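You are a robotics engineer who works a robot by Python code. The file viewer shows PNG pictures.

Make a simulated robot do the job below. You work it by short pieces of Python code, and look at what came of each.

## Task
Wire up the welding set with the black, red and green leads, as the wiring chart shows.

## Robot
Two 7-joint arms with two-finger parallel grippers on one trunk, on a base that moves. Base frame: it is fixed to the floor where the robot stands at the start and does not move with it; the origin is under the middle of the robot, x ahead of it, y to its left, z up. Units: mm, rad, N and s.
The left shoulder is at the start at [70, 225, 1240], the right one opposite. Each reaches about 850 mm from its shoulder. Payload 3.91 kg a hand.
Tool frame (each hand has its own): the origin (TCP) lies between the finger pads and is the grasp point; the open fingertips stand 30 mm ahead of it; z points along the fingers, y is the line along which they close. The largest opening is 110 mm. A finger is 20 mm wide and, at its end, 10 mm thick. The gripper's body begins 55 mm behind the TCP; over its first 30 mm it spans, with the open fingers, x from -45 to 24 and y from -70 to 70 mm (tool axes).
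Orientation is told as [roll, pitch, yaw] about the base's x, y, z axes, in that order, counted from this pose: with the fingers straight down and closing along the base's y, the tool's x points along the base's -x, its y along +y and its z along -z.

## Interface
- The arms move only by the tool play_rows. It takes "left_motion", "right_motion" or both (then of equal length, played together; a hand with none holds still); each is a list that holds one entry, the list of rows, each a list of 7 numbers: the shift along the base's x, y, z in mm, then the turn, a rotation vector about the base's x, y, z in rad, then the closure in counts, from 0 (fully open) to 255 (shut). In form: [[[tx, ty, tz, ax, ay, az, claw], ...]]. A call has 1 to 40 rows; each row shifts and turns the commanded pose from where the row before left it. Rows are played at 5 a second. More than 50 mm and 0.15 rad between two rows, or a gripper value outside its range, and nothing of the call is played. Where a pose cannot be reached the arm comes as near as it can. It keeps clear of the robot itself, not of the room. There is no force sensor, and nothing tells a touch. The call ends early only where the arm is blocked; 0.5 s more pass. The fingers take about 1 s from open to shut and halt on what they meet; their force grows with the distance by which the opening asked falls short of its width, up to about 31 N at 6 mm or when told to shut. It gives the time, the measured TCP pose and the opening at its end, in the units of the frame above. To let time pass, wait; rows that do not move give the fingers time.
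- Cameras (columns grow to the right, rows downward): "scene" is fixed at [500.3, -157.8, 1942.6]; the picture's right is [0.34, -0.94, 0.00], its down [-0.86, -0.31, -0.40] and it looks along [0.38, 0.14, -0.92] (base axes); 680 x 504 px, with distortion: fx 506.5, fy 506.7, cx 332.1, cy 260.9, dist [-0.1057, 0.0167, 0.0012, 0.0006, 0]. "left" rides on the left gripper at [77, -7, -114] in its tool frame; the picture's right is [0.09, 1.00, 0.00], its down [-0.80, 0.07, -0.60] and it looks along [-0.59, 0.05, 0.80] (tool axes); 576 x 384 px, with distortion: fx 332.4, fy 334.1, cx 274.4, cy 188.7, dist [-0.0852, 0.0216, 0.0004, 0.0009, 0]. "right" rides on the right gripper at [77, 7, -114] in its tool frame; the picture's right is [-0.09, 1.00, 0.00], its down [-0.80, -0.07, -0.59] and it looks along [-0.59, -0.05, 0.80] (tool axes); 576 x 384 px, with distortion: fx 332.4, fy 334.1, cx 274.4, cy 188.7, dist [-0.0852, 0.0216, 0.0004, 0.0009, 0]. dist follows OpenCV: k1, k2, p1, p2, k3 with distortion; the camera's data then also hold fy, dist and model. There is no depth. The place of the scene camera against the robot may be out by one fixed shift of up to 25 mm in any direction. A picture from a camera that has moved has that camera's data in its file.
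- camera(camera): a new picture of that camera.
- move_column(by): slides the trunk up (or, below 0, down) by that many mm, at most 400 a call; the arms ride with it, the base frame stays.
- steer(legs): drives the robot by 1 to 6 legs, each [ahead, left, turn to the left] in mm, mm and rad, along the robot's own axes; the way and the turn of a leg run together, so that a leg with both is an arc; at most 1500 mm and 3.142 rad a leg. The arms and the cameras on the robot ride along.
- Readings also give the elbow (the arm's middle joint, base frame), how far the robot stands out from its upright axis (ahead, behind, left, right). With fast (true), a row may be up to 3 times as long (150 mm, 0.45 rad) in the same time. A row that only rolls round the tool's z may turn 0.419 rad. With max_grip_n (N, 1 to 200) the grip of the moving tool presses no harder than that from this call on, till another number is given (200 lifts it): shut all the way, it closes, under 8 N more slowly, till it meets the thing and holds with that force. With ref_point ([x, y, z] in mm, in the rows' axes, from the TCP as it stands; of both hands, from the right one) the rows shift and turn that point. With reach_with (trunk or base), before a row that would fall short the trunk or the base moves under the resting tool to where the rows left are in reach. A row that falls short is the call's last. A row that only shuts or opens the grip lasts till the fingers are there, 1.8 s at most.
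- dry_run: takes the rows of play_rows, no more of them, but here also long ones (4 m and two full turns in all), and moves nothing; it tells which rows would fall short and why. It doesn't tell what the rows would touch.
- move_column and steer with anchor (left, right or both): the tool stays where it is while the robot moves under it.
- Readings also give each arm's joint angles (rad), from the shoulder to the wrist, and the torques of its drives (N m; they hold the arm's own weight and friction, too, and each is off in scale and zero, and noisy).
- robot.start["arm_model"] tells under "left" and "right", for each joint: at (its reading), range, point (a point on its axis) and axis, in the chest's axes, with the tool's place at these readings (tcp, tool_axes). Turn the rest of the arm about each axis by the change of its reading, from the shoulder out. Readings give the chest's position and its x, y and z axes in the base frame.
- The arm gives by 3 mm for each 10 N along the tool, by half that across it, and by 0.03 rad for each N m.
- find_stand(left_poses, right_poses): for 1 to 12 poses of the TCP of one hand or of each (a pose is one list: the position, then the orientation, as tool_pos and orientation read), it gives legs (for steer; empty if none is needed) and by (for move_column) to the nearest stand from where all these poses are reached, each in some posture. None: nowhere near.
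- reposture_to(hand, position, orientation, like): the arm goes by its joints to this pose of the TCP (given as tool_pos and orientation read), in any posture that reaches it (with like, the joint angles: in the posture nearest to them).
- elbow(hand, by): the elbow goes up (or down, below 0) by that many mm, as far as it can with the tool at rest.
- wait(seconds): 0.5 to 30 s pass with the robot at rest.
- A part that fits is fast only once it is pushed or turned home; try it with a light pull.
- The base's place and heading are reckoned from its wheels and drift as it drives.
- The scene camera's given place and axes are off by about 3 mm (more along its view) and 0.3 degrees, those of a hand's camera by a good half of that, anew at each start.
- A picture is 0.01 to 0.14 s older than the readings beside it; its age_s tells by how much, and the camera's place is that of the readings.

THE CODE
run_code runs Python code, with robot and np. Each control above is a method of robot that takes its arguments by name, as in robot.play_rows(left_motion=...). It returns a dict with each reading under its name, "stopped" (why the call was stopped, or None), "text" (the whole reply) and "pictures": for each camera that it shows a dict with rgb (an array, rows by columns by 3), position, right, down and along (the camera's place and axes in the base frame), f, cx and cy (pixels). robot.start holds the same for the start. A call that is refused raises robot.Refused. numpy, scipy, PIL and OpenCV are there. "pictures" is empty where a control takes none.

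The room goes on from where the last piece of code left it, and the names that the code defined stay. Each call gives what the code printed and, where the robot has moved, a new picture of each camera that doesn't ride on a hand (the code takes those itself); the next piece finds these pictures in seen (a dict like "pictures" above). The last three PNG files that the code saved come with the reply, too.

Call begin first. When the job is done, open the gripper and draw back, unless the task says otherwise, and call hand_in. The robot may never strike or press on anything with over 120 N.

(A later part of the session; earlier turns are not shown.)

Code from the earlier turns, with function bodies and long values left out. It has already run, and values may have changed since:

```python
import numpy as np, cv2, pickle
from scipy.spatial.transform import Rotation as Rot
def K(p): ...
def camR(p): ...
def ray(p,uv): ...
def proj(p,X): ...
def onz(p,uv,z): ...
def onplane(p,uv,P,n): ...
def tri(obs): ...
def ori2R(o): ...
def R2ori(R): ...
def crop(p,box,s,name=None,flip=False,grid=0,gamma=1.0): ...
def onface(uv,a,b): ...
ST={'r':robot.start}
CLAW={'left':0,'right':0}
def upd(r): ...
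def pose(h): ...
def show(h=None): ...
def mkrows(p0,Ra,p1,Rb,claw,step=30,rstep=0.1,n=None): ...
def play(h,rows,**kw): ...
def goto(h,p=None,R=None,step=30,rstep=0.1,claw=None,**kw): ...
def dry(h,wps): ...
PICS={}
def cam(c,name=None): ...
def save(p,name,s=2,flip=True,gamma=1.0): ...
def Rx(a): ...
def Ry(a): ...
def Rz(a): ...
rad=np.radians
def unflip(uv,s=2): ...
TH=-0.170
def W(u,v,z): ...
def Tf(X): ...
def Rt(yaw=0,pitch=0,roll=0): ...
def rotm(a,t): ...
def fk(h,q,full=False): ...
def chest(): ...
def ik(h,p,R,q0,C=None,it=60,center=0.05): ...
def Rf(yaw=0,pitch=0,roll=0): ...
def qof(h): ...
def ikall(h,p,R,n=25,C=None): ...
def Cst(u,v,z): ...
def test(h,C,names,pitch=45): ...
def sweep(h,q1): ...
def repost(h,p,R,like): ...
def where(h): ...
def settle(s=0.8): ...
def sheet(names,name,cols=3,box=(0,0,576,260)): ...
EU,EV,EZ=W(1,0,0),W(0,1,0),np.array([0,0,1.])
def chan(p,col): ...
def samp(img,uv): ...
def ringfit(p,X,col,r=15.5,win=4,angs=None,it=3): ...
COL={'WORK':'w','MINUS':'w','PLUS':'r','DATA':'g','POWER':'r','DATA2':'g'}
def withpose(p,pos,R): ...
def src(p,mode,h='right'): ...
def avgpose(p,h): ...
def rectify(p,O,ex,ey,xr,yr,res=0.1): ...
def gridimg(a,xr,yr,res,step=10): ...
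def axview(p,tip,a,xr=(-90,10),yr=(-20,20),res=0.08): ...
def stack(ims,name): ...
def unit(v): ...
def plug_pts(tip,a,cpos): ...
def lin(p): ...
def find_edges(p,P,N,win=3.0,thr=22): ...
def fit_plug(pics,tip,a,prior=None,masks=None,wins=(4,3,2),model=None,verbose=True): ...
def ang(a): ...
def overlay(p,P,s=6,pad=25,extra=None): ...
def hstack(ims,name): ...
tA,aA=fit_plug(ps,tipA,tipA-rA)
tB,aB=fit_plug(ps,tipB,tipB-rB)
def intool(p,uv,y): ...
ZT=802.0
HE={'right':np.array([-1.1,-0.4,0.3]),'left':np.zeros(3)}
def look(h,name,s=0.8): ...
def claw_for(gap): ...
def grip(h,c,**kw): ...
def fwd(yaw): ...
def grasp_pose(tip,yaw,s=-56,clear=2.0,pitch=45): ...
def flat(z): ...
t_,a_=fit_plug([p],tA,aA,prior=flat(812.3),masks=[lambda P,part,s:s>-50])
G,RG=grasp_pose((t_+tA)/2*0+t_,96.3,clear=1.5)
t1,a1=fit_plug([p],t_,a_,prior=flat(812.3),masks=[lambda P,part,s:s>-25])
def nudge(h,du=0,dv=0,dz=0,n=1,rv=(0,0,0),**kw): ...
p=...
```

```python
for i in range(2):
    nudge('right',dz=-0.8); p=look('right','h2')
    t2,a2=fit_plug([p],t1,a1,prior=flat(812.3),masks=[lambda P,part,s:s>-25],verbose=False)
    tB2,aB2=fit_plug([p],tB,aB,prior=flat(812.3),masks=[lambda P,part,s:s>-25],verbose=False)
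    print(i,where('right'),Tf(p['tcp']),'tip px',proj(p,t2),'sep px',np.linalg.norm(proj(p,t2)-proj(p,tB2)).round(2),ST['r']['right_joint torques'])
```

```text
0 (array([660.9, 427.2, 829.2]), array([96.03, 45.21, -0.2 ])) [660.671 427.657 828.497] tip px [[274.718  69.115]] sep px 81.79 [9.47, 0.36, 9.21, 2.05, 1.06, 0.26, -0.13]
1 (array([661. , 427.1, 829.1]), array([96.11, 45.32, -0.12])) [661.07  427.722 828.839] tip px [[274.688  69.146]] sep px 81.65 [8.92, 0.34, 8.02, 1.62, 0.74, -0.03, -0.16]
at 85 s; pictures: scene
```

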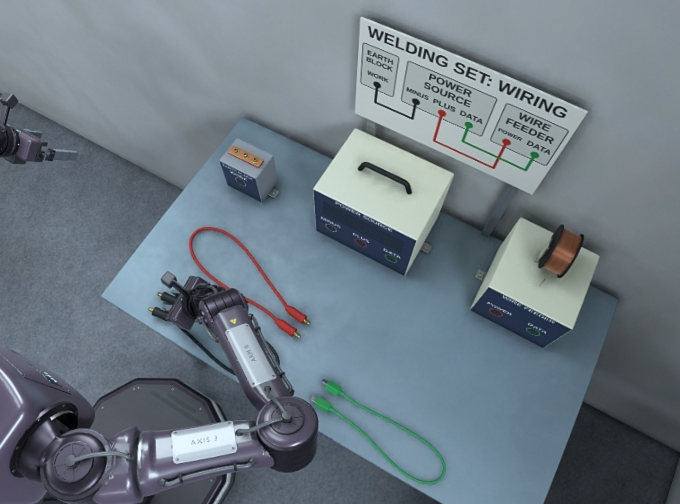

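```python
def tau(h): return np.array(ST['r'][h+'_joint torques'])
def force(h,tau0,P=None,t=None):
    "force of the world on the hand (bench axes), acting at P, from the change of the joint torques"
    tt,R,pts,axs=fk(h,qof(h),True); c,Rc=chest()
    if P is None: P=pose(h)[0]
    Pl=Rc.T@(P-c); Jv=np.cross(axs,Pl-pts)/1000
    d=(tau(h) if t is None else t)-tau0
    F=np.linalg.lstsq(Jv,-d,rcond=None)[0]; return Tf(Rc@F).round(1)
print(force('right',np.array([9.82,0.3,9.89,2.31,1.32,0.4,-0.13])))
nudge('right',dz=2.7); settle(); print(where('right'),tau('right'))
grip('right',255); p=look('right','h3'); print(where('right'),ST['r']['right_finger_gap'])
t3,a3=fit_plug([p],t2,a2,prior=flat(812.3),masks=[lambda P,part,s:s>-25]); print(Tf(t3),ang(a3))
TT=p['R'].T@(t3-p['tcp']);AT=p['R'].T@a3;print('in tool',TT,AT,proj(p,t3))
save(p,'a.png',flip=False)
nudge('right',dz=30,n=4); p=look('right','h4'); print(where('right'),ST['r']['right_finger_gap'])
save(p,'b.png',flip=False)
```

```text
[-0.3 -0.   4.3]
(array([662.4, 428.7, 829.8]), array([96.01, 45.21, -0.28])) [ 9.7   0.55  9.77  2.25  1.33  0.39 -0.12]
gap 20.1
(array([662.8, 428.4, 829.9]), array([96.01, 45.21, -0.28])) 20.1
  n 49 med|r| 0.16 bias by part [-0.07, -0.33, -0.08, 0.12]
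[655.495 483.025 812.307] [96.49 -0.03]
in tool [26.122 -0.591 51.662] [ 0.704 -0.009  0.71 ] [[270.715  72.097]]
(array([663.3, 429.2, 859. ]), array([95.97, 45.09, -0.2 ])) 20.1
at 90 s; pictures: scene, a.png, b.png
```

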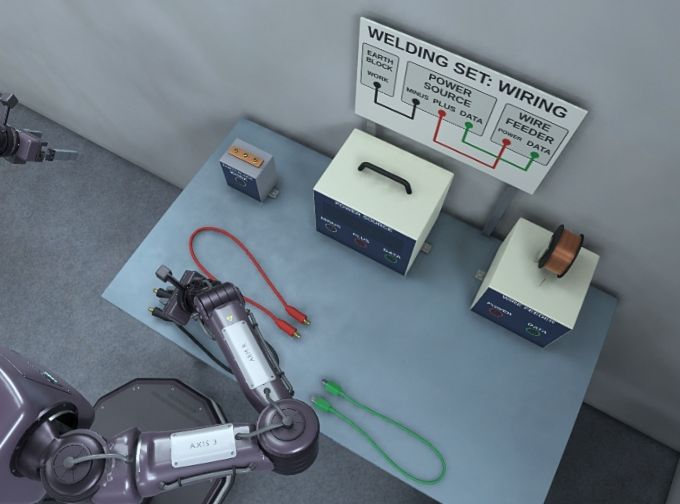

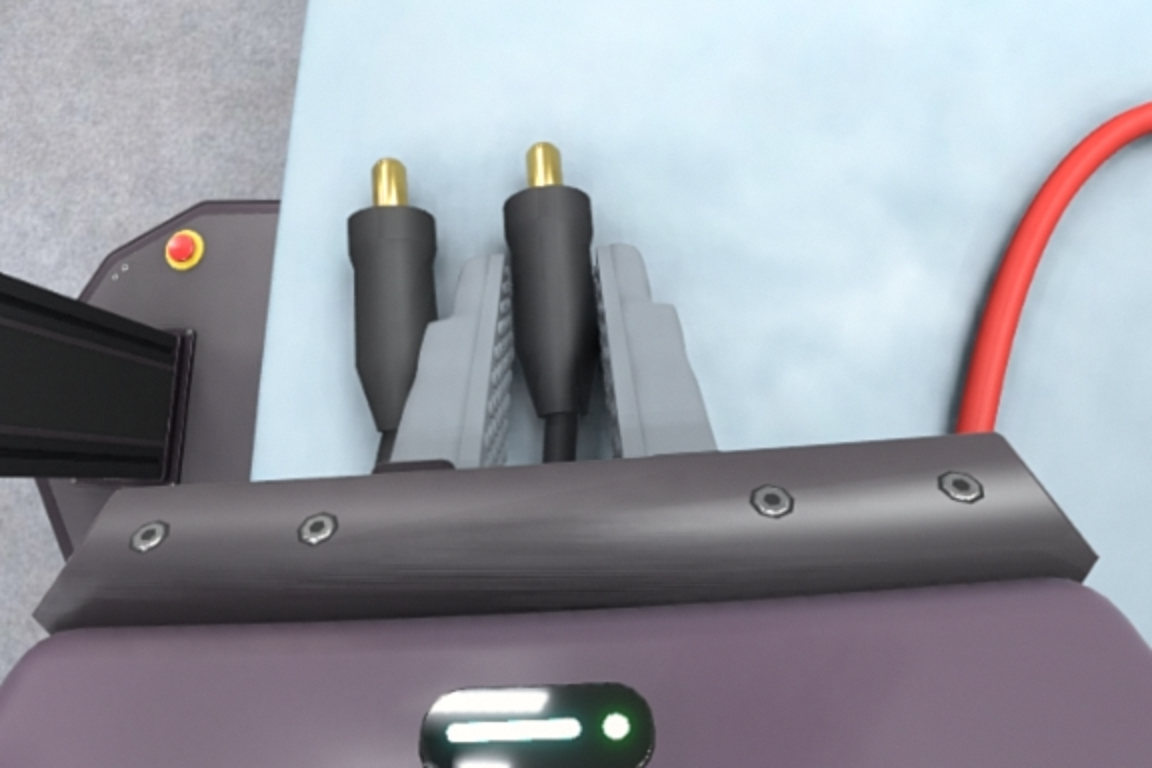

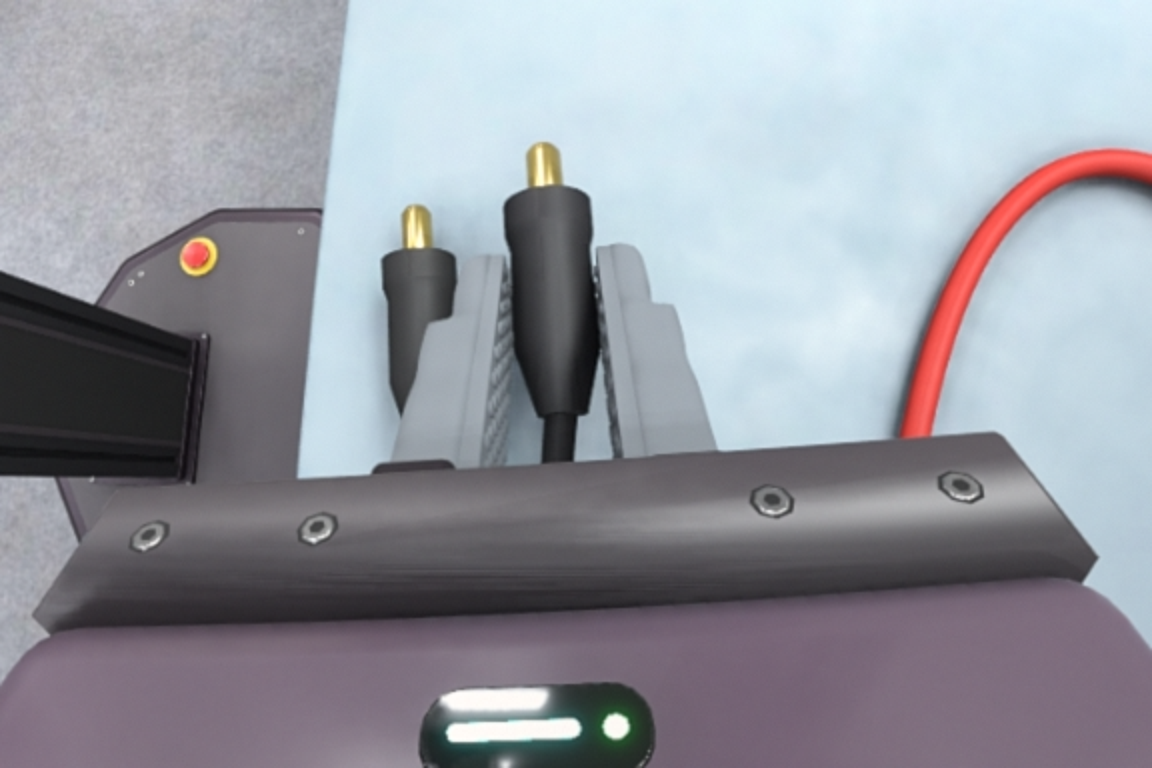

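```python
goto('right',W(690,420,900),Rf(88,45),step=15,rstep=0.06)
goto('right',W(790,380,910),Rf(60,45),step=15,rstep=0.06)
s1=cam('scene')
goto('right',W(860,290,905),Rf(30,45),step=15,rstep=0.06)
s2=cam('scene')
hstack([crop(s,(80,140,420,440),2.5) for s in(s1,s2)],'a.png')
```

```text
goto err right [-0.501 -2.868 -1.4  ] [-0.001 -0.003  0.001]
goto err right [-0.366  3.177  1.3  ] [ 0.001  0.001 -0.005]
at 96 s; pictures: scene, a.png
```

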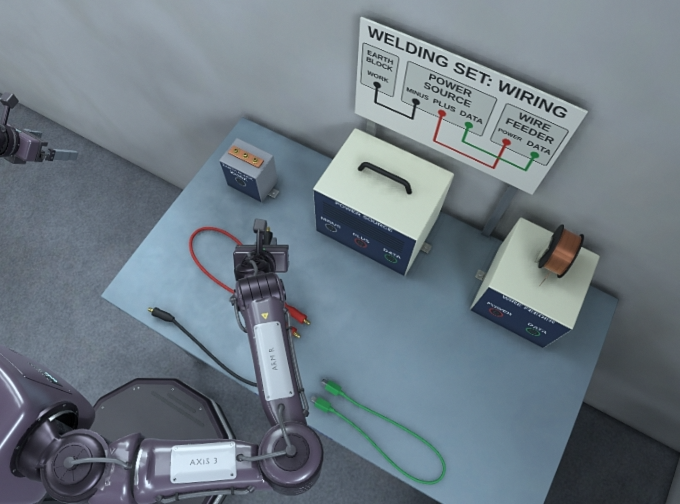

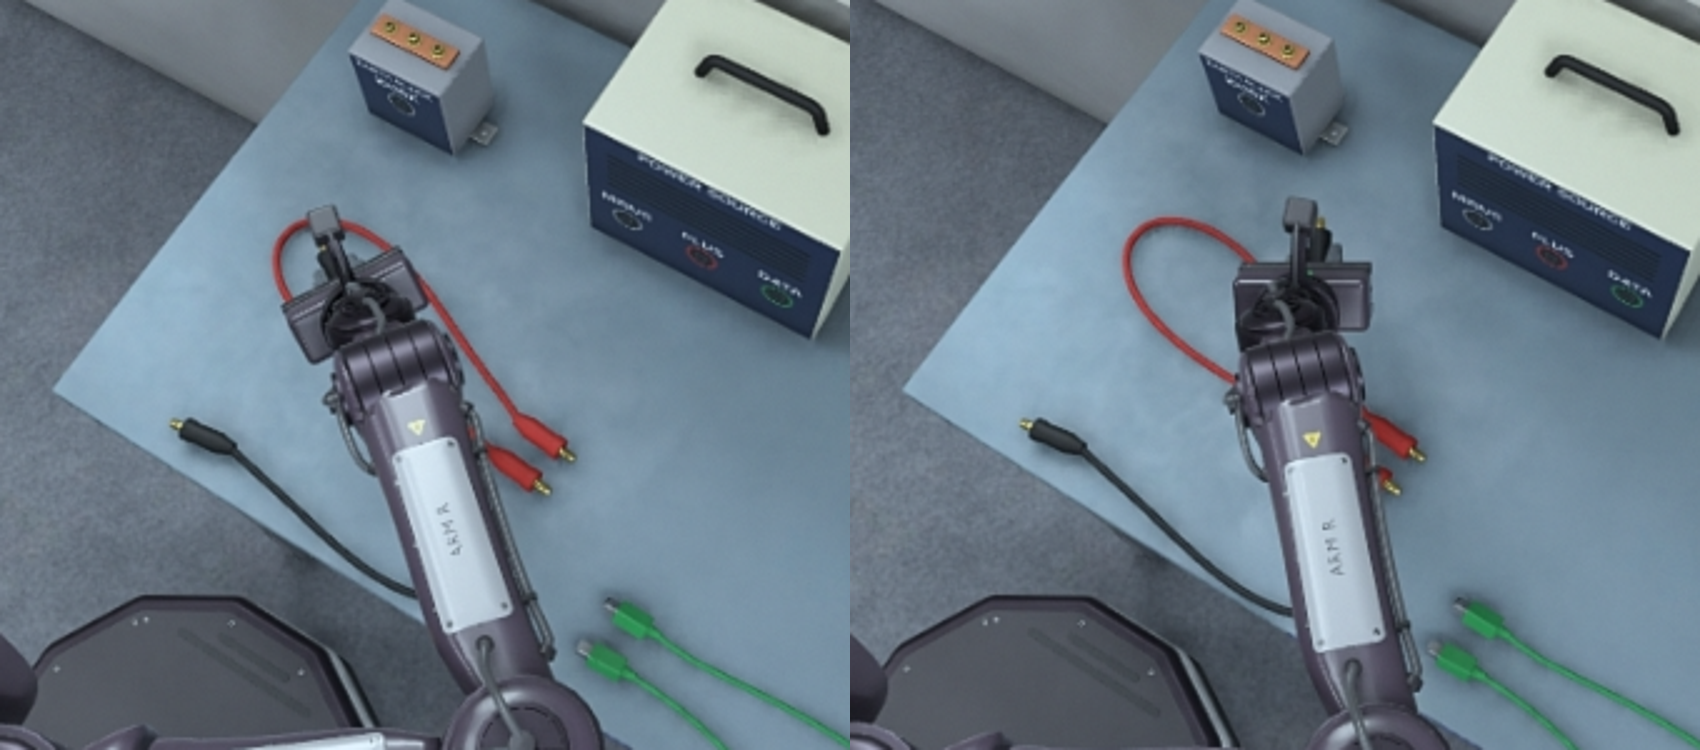

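```python
goto('right',W(905,265,895),Rf(15,45),step=15,rstep=0.06)
goto('right',W(915,200,876),Rf(0,45),step=15,rstep=0.06)
p=look('right','i0'); save(p,'a.png',flip=False); print(where('right'))
def aim(h,target,dist,yaw,pitch,flip=True,row=95):
    "tool pose so that the hand camera sees target at about the given row, from dist"
    R=Rf(yaw,pitch) if flip else Rt(yaw,pitch)
    o=np.array([77,-7 if h=='left' else 7,-114.]); a=np.radians(36.4)-np.arctan((188.7-row)/334.)
    d=R@np.array([-np.sin(a),0,np.cos(a)]); return target-dist*d-R@o,R
for yaw in (-50,-65,-80):
  for pitch in (75,85):
    P,R=aim('left',W(985,200,858),280,yaw,pitch)
    q,err,m,el=ik('left',P,R,qof('left')); t,Rr,pts,_=fk('left',q,True);c,Rc=chest()
    print(yaw,pitch,Tf(P).round(),q.round(2),round(err),round(m,2),'elbow',Tf(el).round(),'wrist',Tf(Rc@pts[5]+c).round())
```

```text
(array([915.2, 200.2, 876.9]), array([-0.24, 44.98,  0.08]))
-50 75 [892. 301. 918.] [ 1.19  0.27 -1.63  1.36  0.04 -0.25 -1.85] 0 0.68 elbow [ 606.  749. 1052.] wrist [773. 441. 967.]
-50 85 [886. 307. 893.] [ 1.06  0.26 -1.67  1.28  0.33 -0.12 -1.96] 0 0.66 elbow [ 590.  745. 1017.] wrist [764. 452. 909.]
-65 75 [921. 321. 918.] [ 1.22  0.26 -1.57  1.12 -0.1   0.22 -1.91] 0 0.67 elbow [ 610.  746. 1061.] wrist [843. 488. 967.]
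-65 85 [917. 329. 893.] [ 1.1   0.25 -1.59  1.04  0.14  0.35 -1.95] 0 0.65 elbow [ 596.  741. 1027.] wrist [837. 500. 909.]
-80 75 [954. 334. 918.] [ 1.3   0.04 -1.67  0.58 -0.16  0.79 -1.94] 0 0.44 elbow [ 623.  678. 1080.] wrist [922. 515. 967.]
-80 85 [953. 342. 893.] [ 1.17 -0.06 -1.59  0.33  0.    0.98 -1.96] 0 0.3 elbow [ 608.  648. 1044.] wrist [920. 528. 909.]
at 99 s; pictures: scene, a.png
```

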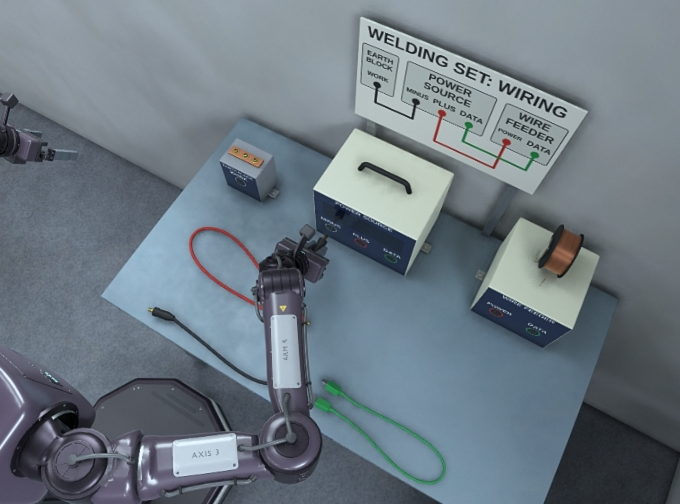

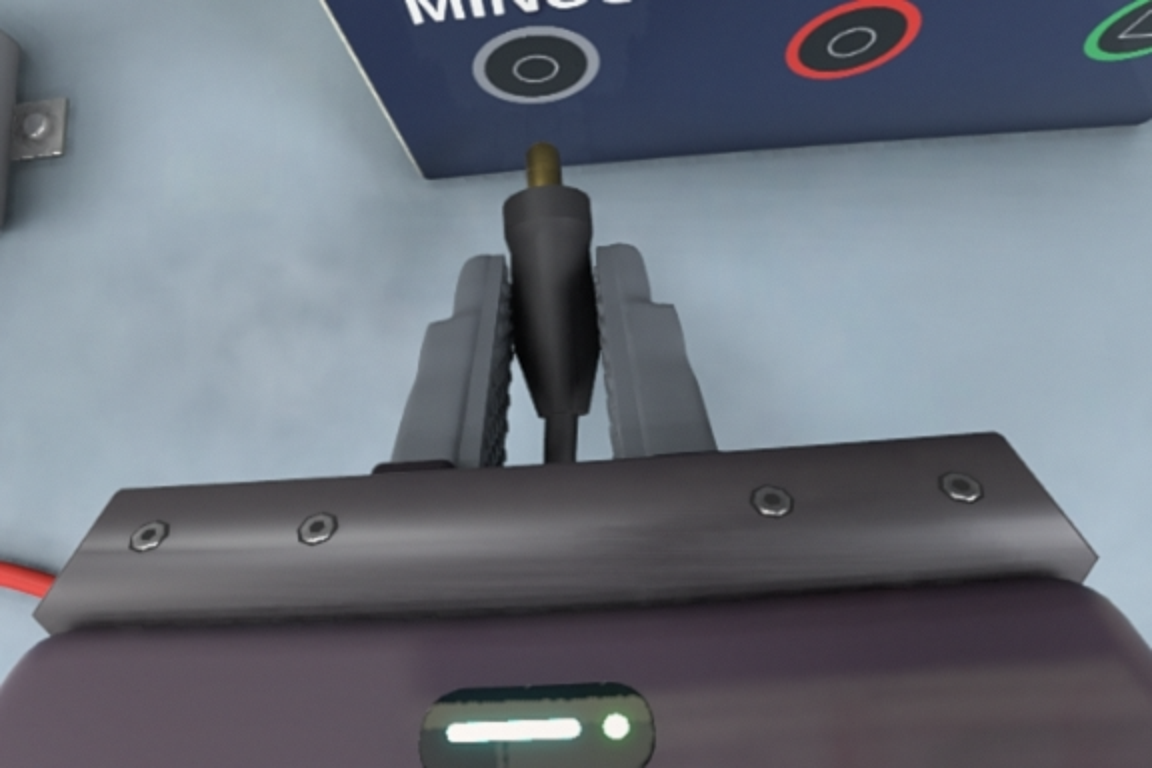

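```python
grip('left',250)
P,R=aim('left',W(980,200,858),285,-58,82,row=85); print(Tf(P))
wp=[(W(800,560,1000),Rf(-35,60)),(P+W(-30,50,20),R),(P,R)]
t=dry('left',wp);print(t)
if 'short' not in t:
    for a,b in wp: goto('left',a,b)
    pl=look('left','il0'); pr=look('right','i1',0); save(pl,'a.png',flip=False); show()
```

```text
gap 2.9
[893.824 324.702 895.942]
every row is in reach
left [937.2, 168.8, 897.0] [-0.004, 1.434, 1.961] gap 2.9 q [1.096, 0.332, -1.604, 1.288, 0.154, 0.052, -1.96] elbow [710.7, 655.8, 1025.9]
right [934.2, 42.0, 876.2] [-0.005, 0.785, 2.965] gap 20.1 q [1.391, 0.983, -1.621, 1.669, -0.675, -0.557, -1.133] elbow [508.4, -87.6, 1127.9]
t 108.6 base [338.4, 411.7, -0.164] chest [344.0, 408.0, 1159.2] out [678.0, 265.0, 371.0, 534.0]
at 109 s; pictures: scene, a.png
```

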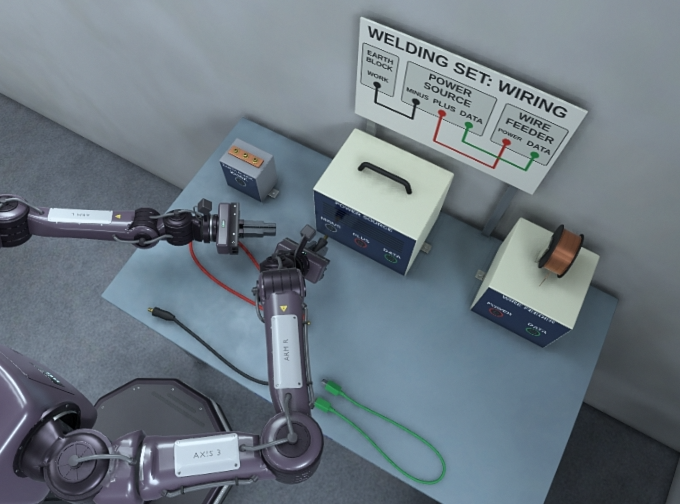

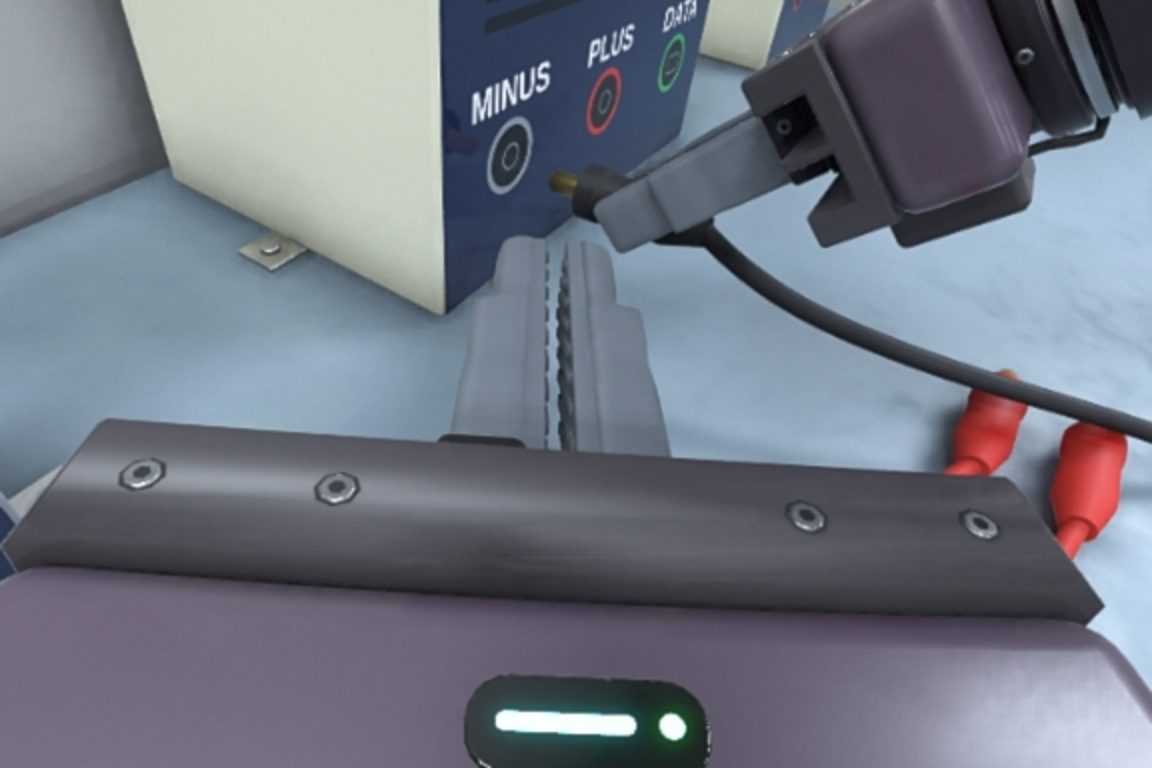

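```python
SOCK={'WORK':W(989.7,460.3,857.8),'MINUS':W(989.7,200.3,857.8),'PLUS':W(989.7,120.3,857.8),'DATA':W(989.7,40.3,857.8)}
def register(p,s,angs=None,wd=0.7,verbose=True,X0=None):
    S=SOCK[s]; f=ringfit(p,S if X0 is None else X0,COL[s],r=14.6,angs=angs,win=5,it=4)
    c=np.array(p['position']); sc=1+wd*(14.6/f['r']-1); newc=S-(f['X']-c)*sc
    q=dict(p); sh=newc-c; q['position']=newc; q['tcp']=p['tcp']+sh
    if verbose: print('  reg',p.get('hand'),'shift',Tf(sh).round(2),'r %.2f n %d rms %.2f'%(f['r'],f['n'],f['rms']))
    return q
qr=register(pr,'MINUS'); ql=register(pl,'MINUS',wd=0.3)
t0=qr['tcp']+qr['R']@TT;a0=qr['R']@AT; print('from grasp',Tf(t0-SOCK['MINUS']),ang(a0))
mR=lambda P,part,s:(part==1)|(part==3)|(s<-60)
mL=lambda P,part,s:(s>-24)|(s<-58)
t4,a4=fit_plug([qr,ql],t0,a0,masks=[mR,mL],wins=(3,2,1.5)); print('fit',Tf(t4-SOCK['MINUS']),ang(a4))
hstack([overlay(q,plug_pts(t4,a4,q['position'])[0],s=8,pad=20) for q in(qr,ql)],'a.png')
```

```text
reg right shift [ 0.35 -0.48 -0.85] r 14.67 n 72 rms 0.05
  reg left shift [-7.35 10.47  7.38] r 12.48 n 20 rms 0.56
from grasp [-21.313  -1.438  -0.523] [ 0.31 -0.25]
  n 32 med|r| 0.17 bias by part [-0.09, -0.38, None, -0.0]
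  n 9 med|r| 0.11 bias by part [0.06, 0.06, 0.31, -0.83]
fit [-21.073  -1.367  -1.63 ] [ 0.54 -2.64]
at 109 s; pictures: a.png
```

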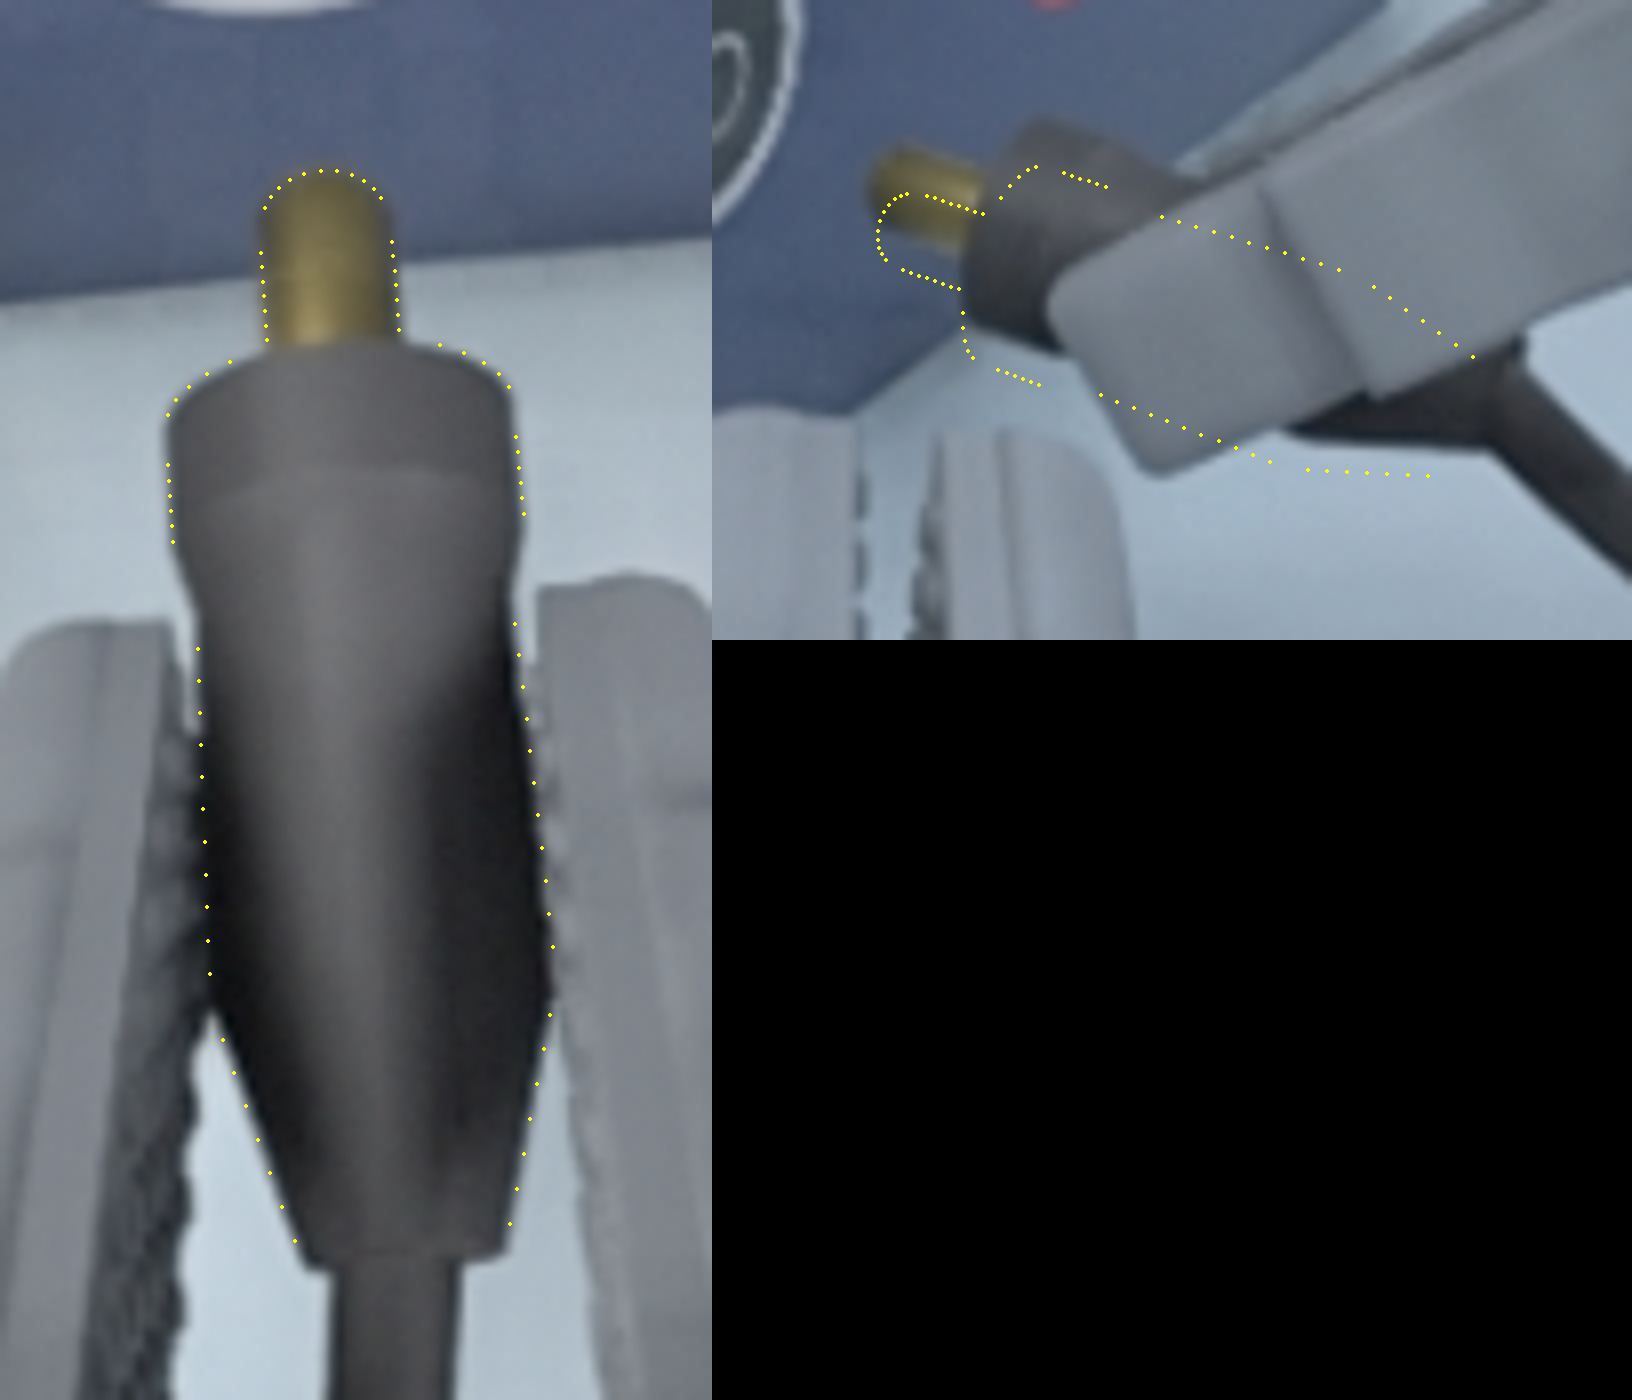

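```python
def coarse(p,S,col,angs=None,rng=14):
    img=chan(p,col); th=np.radians(np.arange(0,360,10.) if angs is None else angs); D=np.cos(th)[:,None]*EV+np.sin(th)[:,None]*EZ
    a,b,c=[proj(p,S+r*D) for r in(14.6,11.5,17.7)]; best=None
    for dx in np.arange(-rng,rng+.1,1):
        for dy in np.arange(-rng,rng+.1,1):
            d=np.array([dx,dy]); m=samp(img,a+d); sc=np.mean(np.minimum(np.minimum(m-samp(img,b+d),m-samp(img,c+d)),60))
            if best is None or sc>best[0]: best=(sc,d)
    return proj(p,S)[0]+best[1]
def register(p,s,angs=None,wd=0.7,verbose=True):
    S=SOCK[s]; c0=np.array(p['position']); uv=coarse(p,S,COL[s],angs); q=dict(p); dist=np.linalg.norm(S-c0); d0=dist
    for it in range(3):
        _,d=ray(p,uv); q['position']=S-d*dist
        f=ringfit(q,S,COL[s],r=14.6,angs=angs,win=4,it=2); uv=f['uv']
        dr=np.linalg.norm(f['X']-q['position'])*14.6/f['r']; dist=d0+wd*(dr-d0)
    _,d=ray(p,uv); q['position']=S-d*dist; sh=q['position']-c0; q['tcp']=p['tcp']+sh
    if verbose: print('  reg',p.get('hand'),'shift',Tf(sh).round(2),'ring dist - read %.2f n %d rms %.2f'%(dr-d0,f['n'],f['rms']))
    return q
qr=register(pr,'MINUS'); ql=register(pl,'MINUS',wd=0.3)
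t0=qr['tcp']+qr['R']@TT;a0=qr['R']@AT; print('from grasp',Tf(t0-SOCK['MINUS']),ang(a0))
t4,a4=fit_plug([qr,ql],t0,a0,masks=[mR,mL],wins=(3,2,1.5)); print('fit',Tf(t4-SOCK['MINUS']),ang(a4))
hstack([overlay(q,plug_pts(t4,a4,q['position'])[0],s=8,pad=20) for q in(qr,ql)],'a.png')
```

```text
reg right shift [ 0.3  -0.49 -0.78] ring dist - read -1.14 n 72 rms 0.05
  reg left shift [-2.28  0.84 -5.26] ring dist - read -1.91 n 72 rms 0.04
from grasp [-21.362  -1.442  -0.453] [ 0.31 -0.25]
  n 32 med|r| 0.50 bias by part [-0.81, -0.51, None, -0.11]
  n 39 med|r| 0.14 bias by part [-0.1, 0.03, 0.43, -0.06]
fit [-19.936  -1.273  -3.798] [ 0.61 -1.81]
at 109 s; pictures: a.png
```

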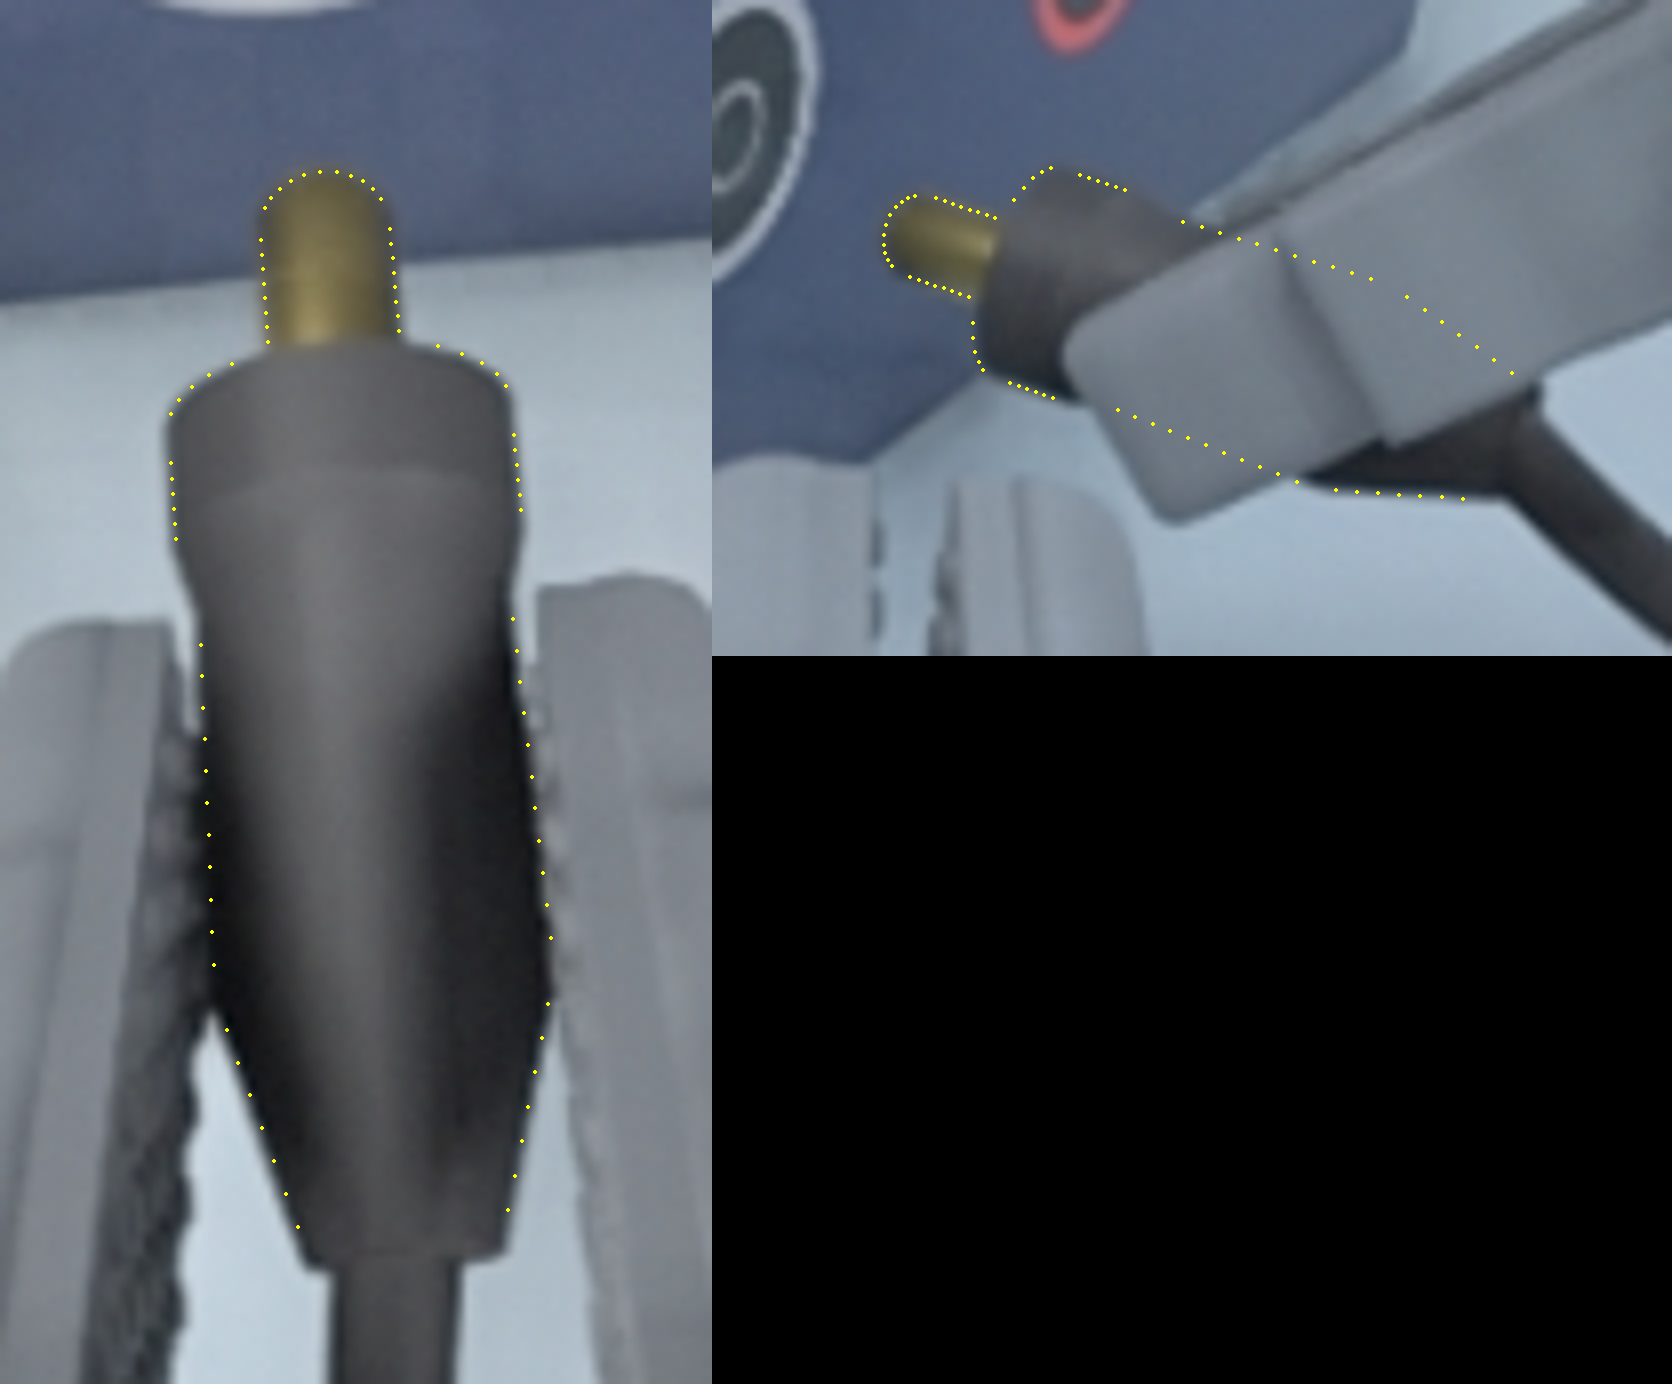

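```python
def rollz(h,a):
    p,R=pose(h); n=int(np.ceil(abs(a)/0.3))
    rows=[[0,0,0]+[float(v) for v in R[:,2]*(a/n)]+[CLAW[h]] for i in range(n)]
    t=robot.dry_run(**{h+'_motion':[rows]})['text']
    if 'short' in t: print(t); return False
    play(h,rows); return True
goto('left',W(820,430,960),Rf(-58,60))
if rollz('left',np.pi) or rollz('left',-np.pi):
    P,R=aim('left',W(980,200,858),280,-62,62,flip=False,row=85); print(Tf(P))
    wp=[(P+W(-30,50,20),R),(P,R)]
    t=dry('left',wp);print(t)
    if 'short' not in t:
        for a,b in wp: goto('left',a,b)
        pl=look('left','il1'); pr=look('right','i2',0); save(pl,'a.png'); show()
        qr=register(pr,'MINUS'); ql=register(pl,'MINUS',wd=0.3)
        t0=qr['tcp']+qr['R']@TT;a0=qr['R']@AT; print('from grasp',Tf(t0-SOCK['MINUS']),ang(a0))
        t4,a4=fit_plug([qr,ql],t4,a4,masks=[mR,mL],wins=(4,2,1.5)); print('fit',Tf(t4-SOCK['MINUS']),ang(a4))
        hstack([overlay(q,plug_pts(t4,a4,q['position'])[0],s=8,pad=20) for q in(qr,ql)],'b.png')
```

```text
left hand would fall short: row 7, 8, 9, 10, 11 (row 7: joint 3, 7 at its end (1 is at the shoulder); short by 1.0 mm and 0.122 rad; another posture of the arm reaches the last pose; with reach_with the robot looks for a place from which the rows are in reach)
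[920.519 326.777 915.537]
every row is in reach
left [962.8, 168.1, 914.9] [0.006, -1.09, -1.254] gap 2.9 q [1.063, 0.204, -1.093, 1.148, -0.627, -0.096, 0.935] elbow [709.5, 619.3, 1022.3]
right [934.2, 42.1, 876.2] [-0.005, 0.785, 2.965] gap 20.1 q [1.393, 0.984, -1.62, 1.67, -0.679, -0.557, -1.131] elbow [507.8, -84.8, 1126.8]
t 117.2 base [338.4, 411.7, -0.164] chest [342.8, 408.5, 1158.1] out [688.0, 265.0, 347.0, 534.0]
  reg right shift [ 0.28 -0.5  -0.76] ring dist - read -1.09 n 72 rms 0.04
  reg left shift [-1.89 -1.37 -2.26] ring dist - read -1.91 n 72 rms 0.06
from grasp [-21.397  -1.402  -0.431] [ 0.31 -0.25]
  n 30 med|r| 0.46 bias by part [-0.51, -0.54, None, -0.07]
  n 40 med|r| 0.23 bias by part [-0.35, -0.12, 0.38, -0.19]
fit [-19.915  -1.359  -3.801] [ 0.19 -2.33]
at 117 s; pictures: scene, a.png, b.png
```

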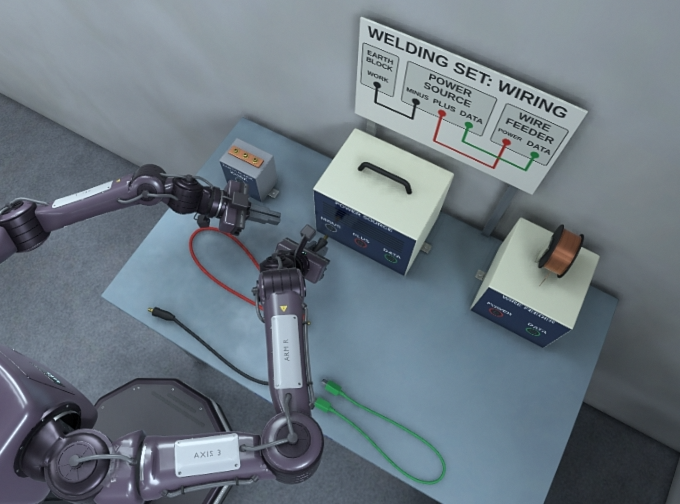

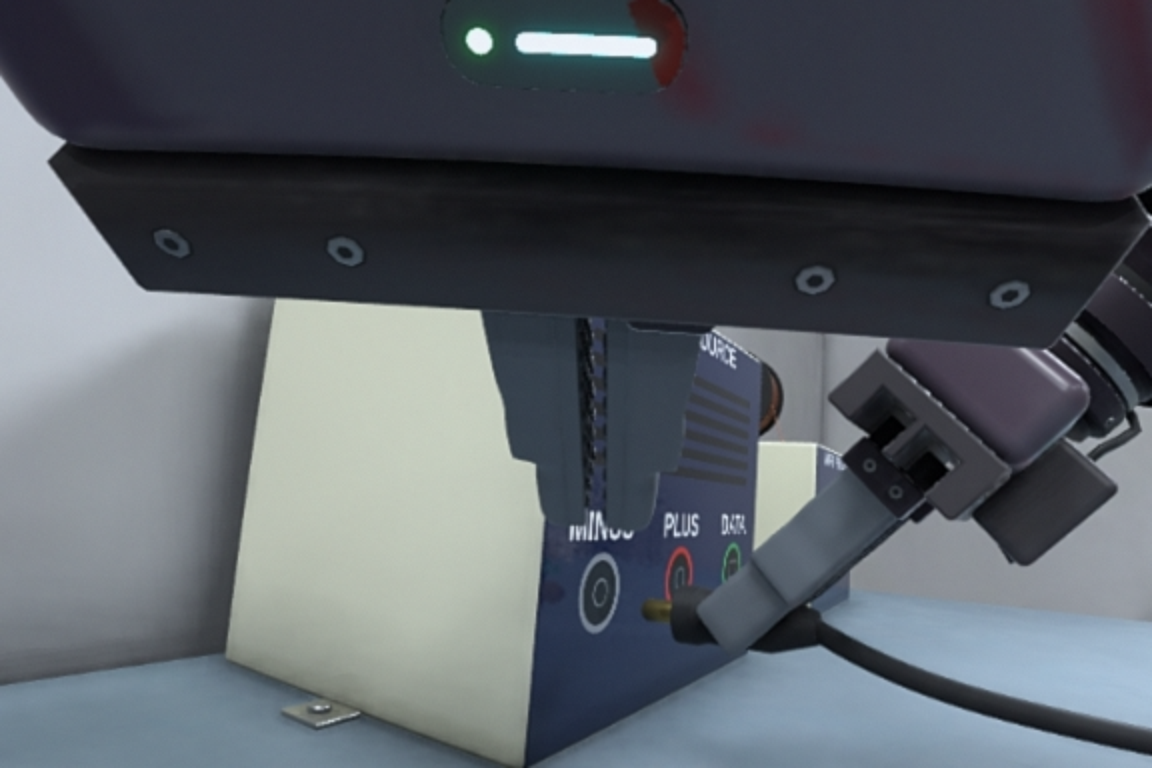

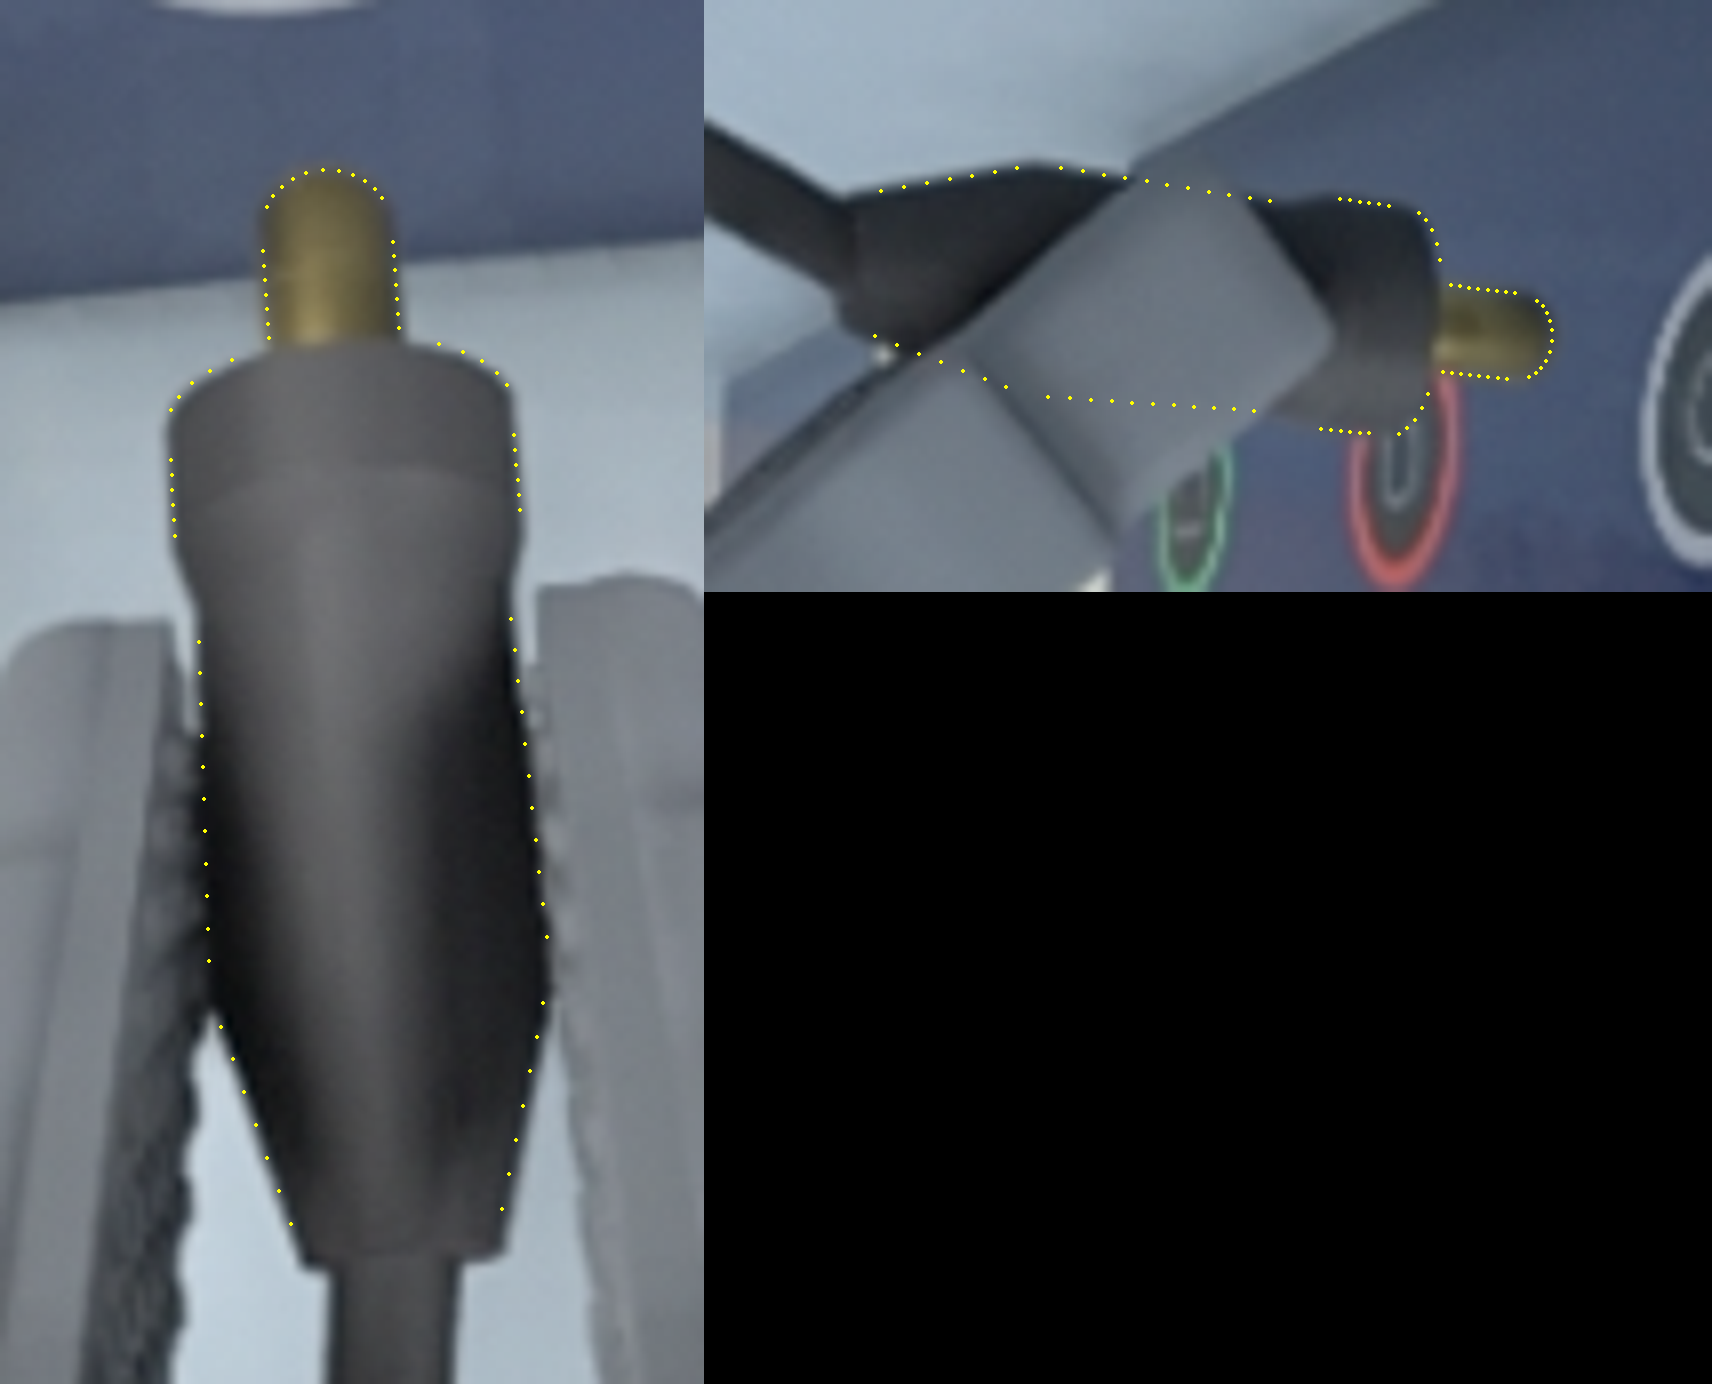

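```python
def correct(h,q,tip,a,s,gap,rot=True,gain=1.0,Rm=None):
    "q: registered picture of the holding hand"
    if Rm is None:
        rv=np.cross(a,EU)*gain if rot else np.zeros(3); Rm=Rot.from_rotvec(rv).as_matrix()
    rv=Rot.from_matrix(Rm).as_rotvec()
    goal=SOCK[s]-gap*EU; newtcp=goal+Rm@(q['tcp']-tip); d=newtcp-q['tcp']
    n=max(2,int(np.ceil(max(np.linalg.norm(d)/4,np.linalg.norm(rv)/0.03))))
    play(h,[[float(x) for x in list(d/n)+list(rv/n)]+[CLAW[h]]]*n)
INH={}
def measure(h,s,angs=None,angsO=None,img=None,wins=(3,2,1.5),model=None,masks=None,verbose=True,settle_s=0.9):
    o='left' if h=='right' else 'right'
    ph=look(h,'mh',settle_s); po=look(o,'mo',0)
    qh=register(ph,s,angs=angs,verbose=verbose); qo=register(po,s,wd=0.3,angs=angsO,verbose=verbose)
    t0=qh['tcp']+qh['R']@INH['t'];a0=qh['R']@INH['a']
    t,a=fit_plug([qh,qo],t0,a0,masks=masks or [mR,mL],wins=wins,verbose=verbose,model=model)
    print('pred',Tf(t0-SOCK[s]).round(2),ang(a0),'FIT',Tf(t-SOCK[s]).round(2),ang(a))
    if img: hstack([overlay(q,(model or plug_pts)(t,a,q['position'])[0],s=7,pad=28,extra=SOCK[s][None]) for q in(qh,qo)],img)
    return qh,qo,t,a
def sethold(q,t,a): INH['t']=q['R'].T@(t-q['tcp']);INH['a']=q['R'].T@a; print('in hand',INH)
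sethold(qr,t4,a4)
correct('right',qr,t4,a4,'MINUS',5.0,gain=0.9)
qr,ql,t5,a5=measure('right','MINUS',img='a.png'); print(tau('right'))
```

```text
in hand {'t': array([24.787, -0.631, 55.094]), 'a': array([ 0.678, -0.007,  0.735])}
  reg right shift [ 0.28 -0.59 -0.9 ] ring dist - read -1.29 n 65 rms 0.04
  reg left shift [-1.88 -1.34 -2.32] ring dist - read -1.88 n 65 rms 0.05
  n 19 med|r| 0.40 bias by part [-0.52, -0.33, None, -0.28]
  n 30 med|r| 0.22 bias by part [-0.2, -0.1, 0.45, -0.25]
pred [-4.52  1.7   0.1 ] [ 0.19 -0.05] FIT [-4.56  1.51  0.13] [-0.03 -0.02]
[12.29  0.95 12.    0.42  1.64 -0.42 -0.1 ]
at 120 s; pictures: scene, a.png
```

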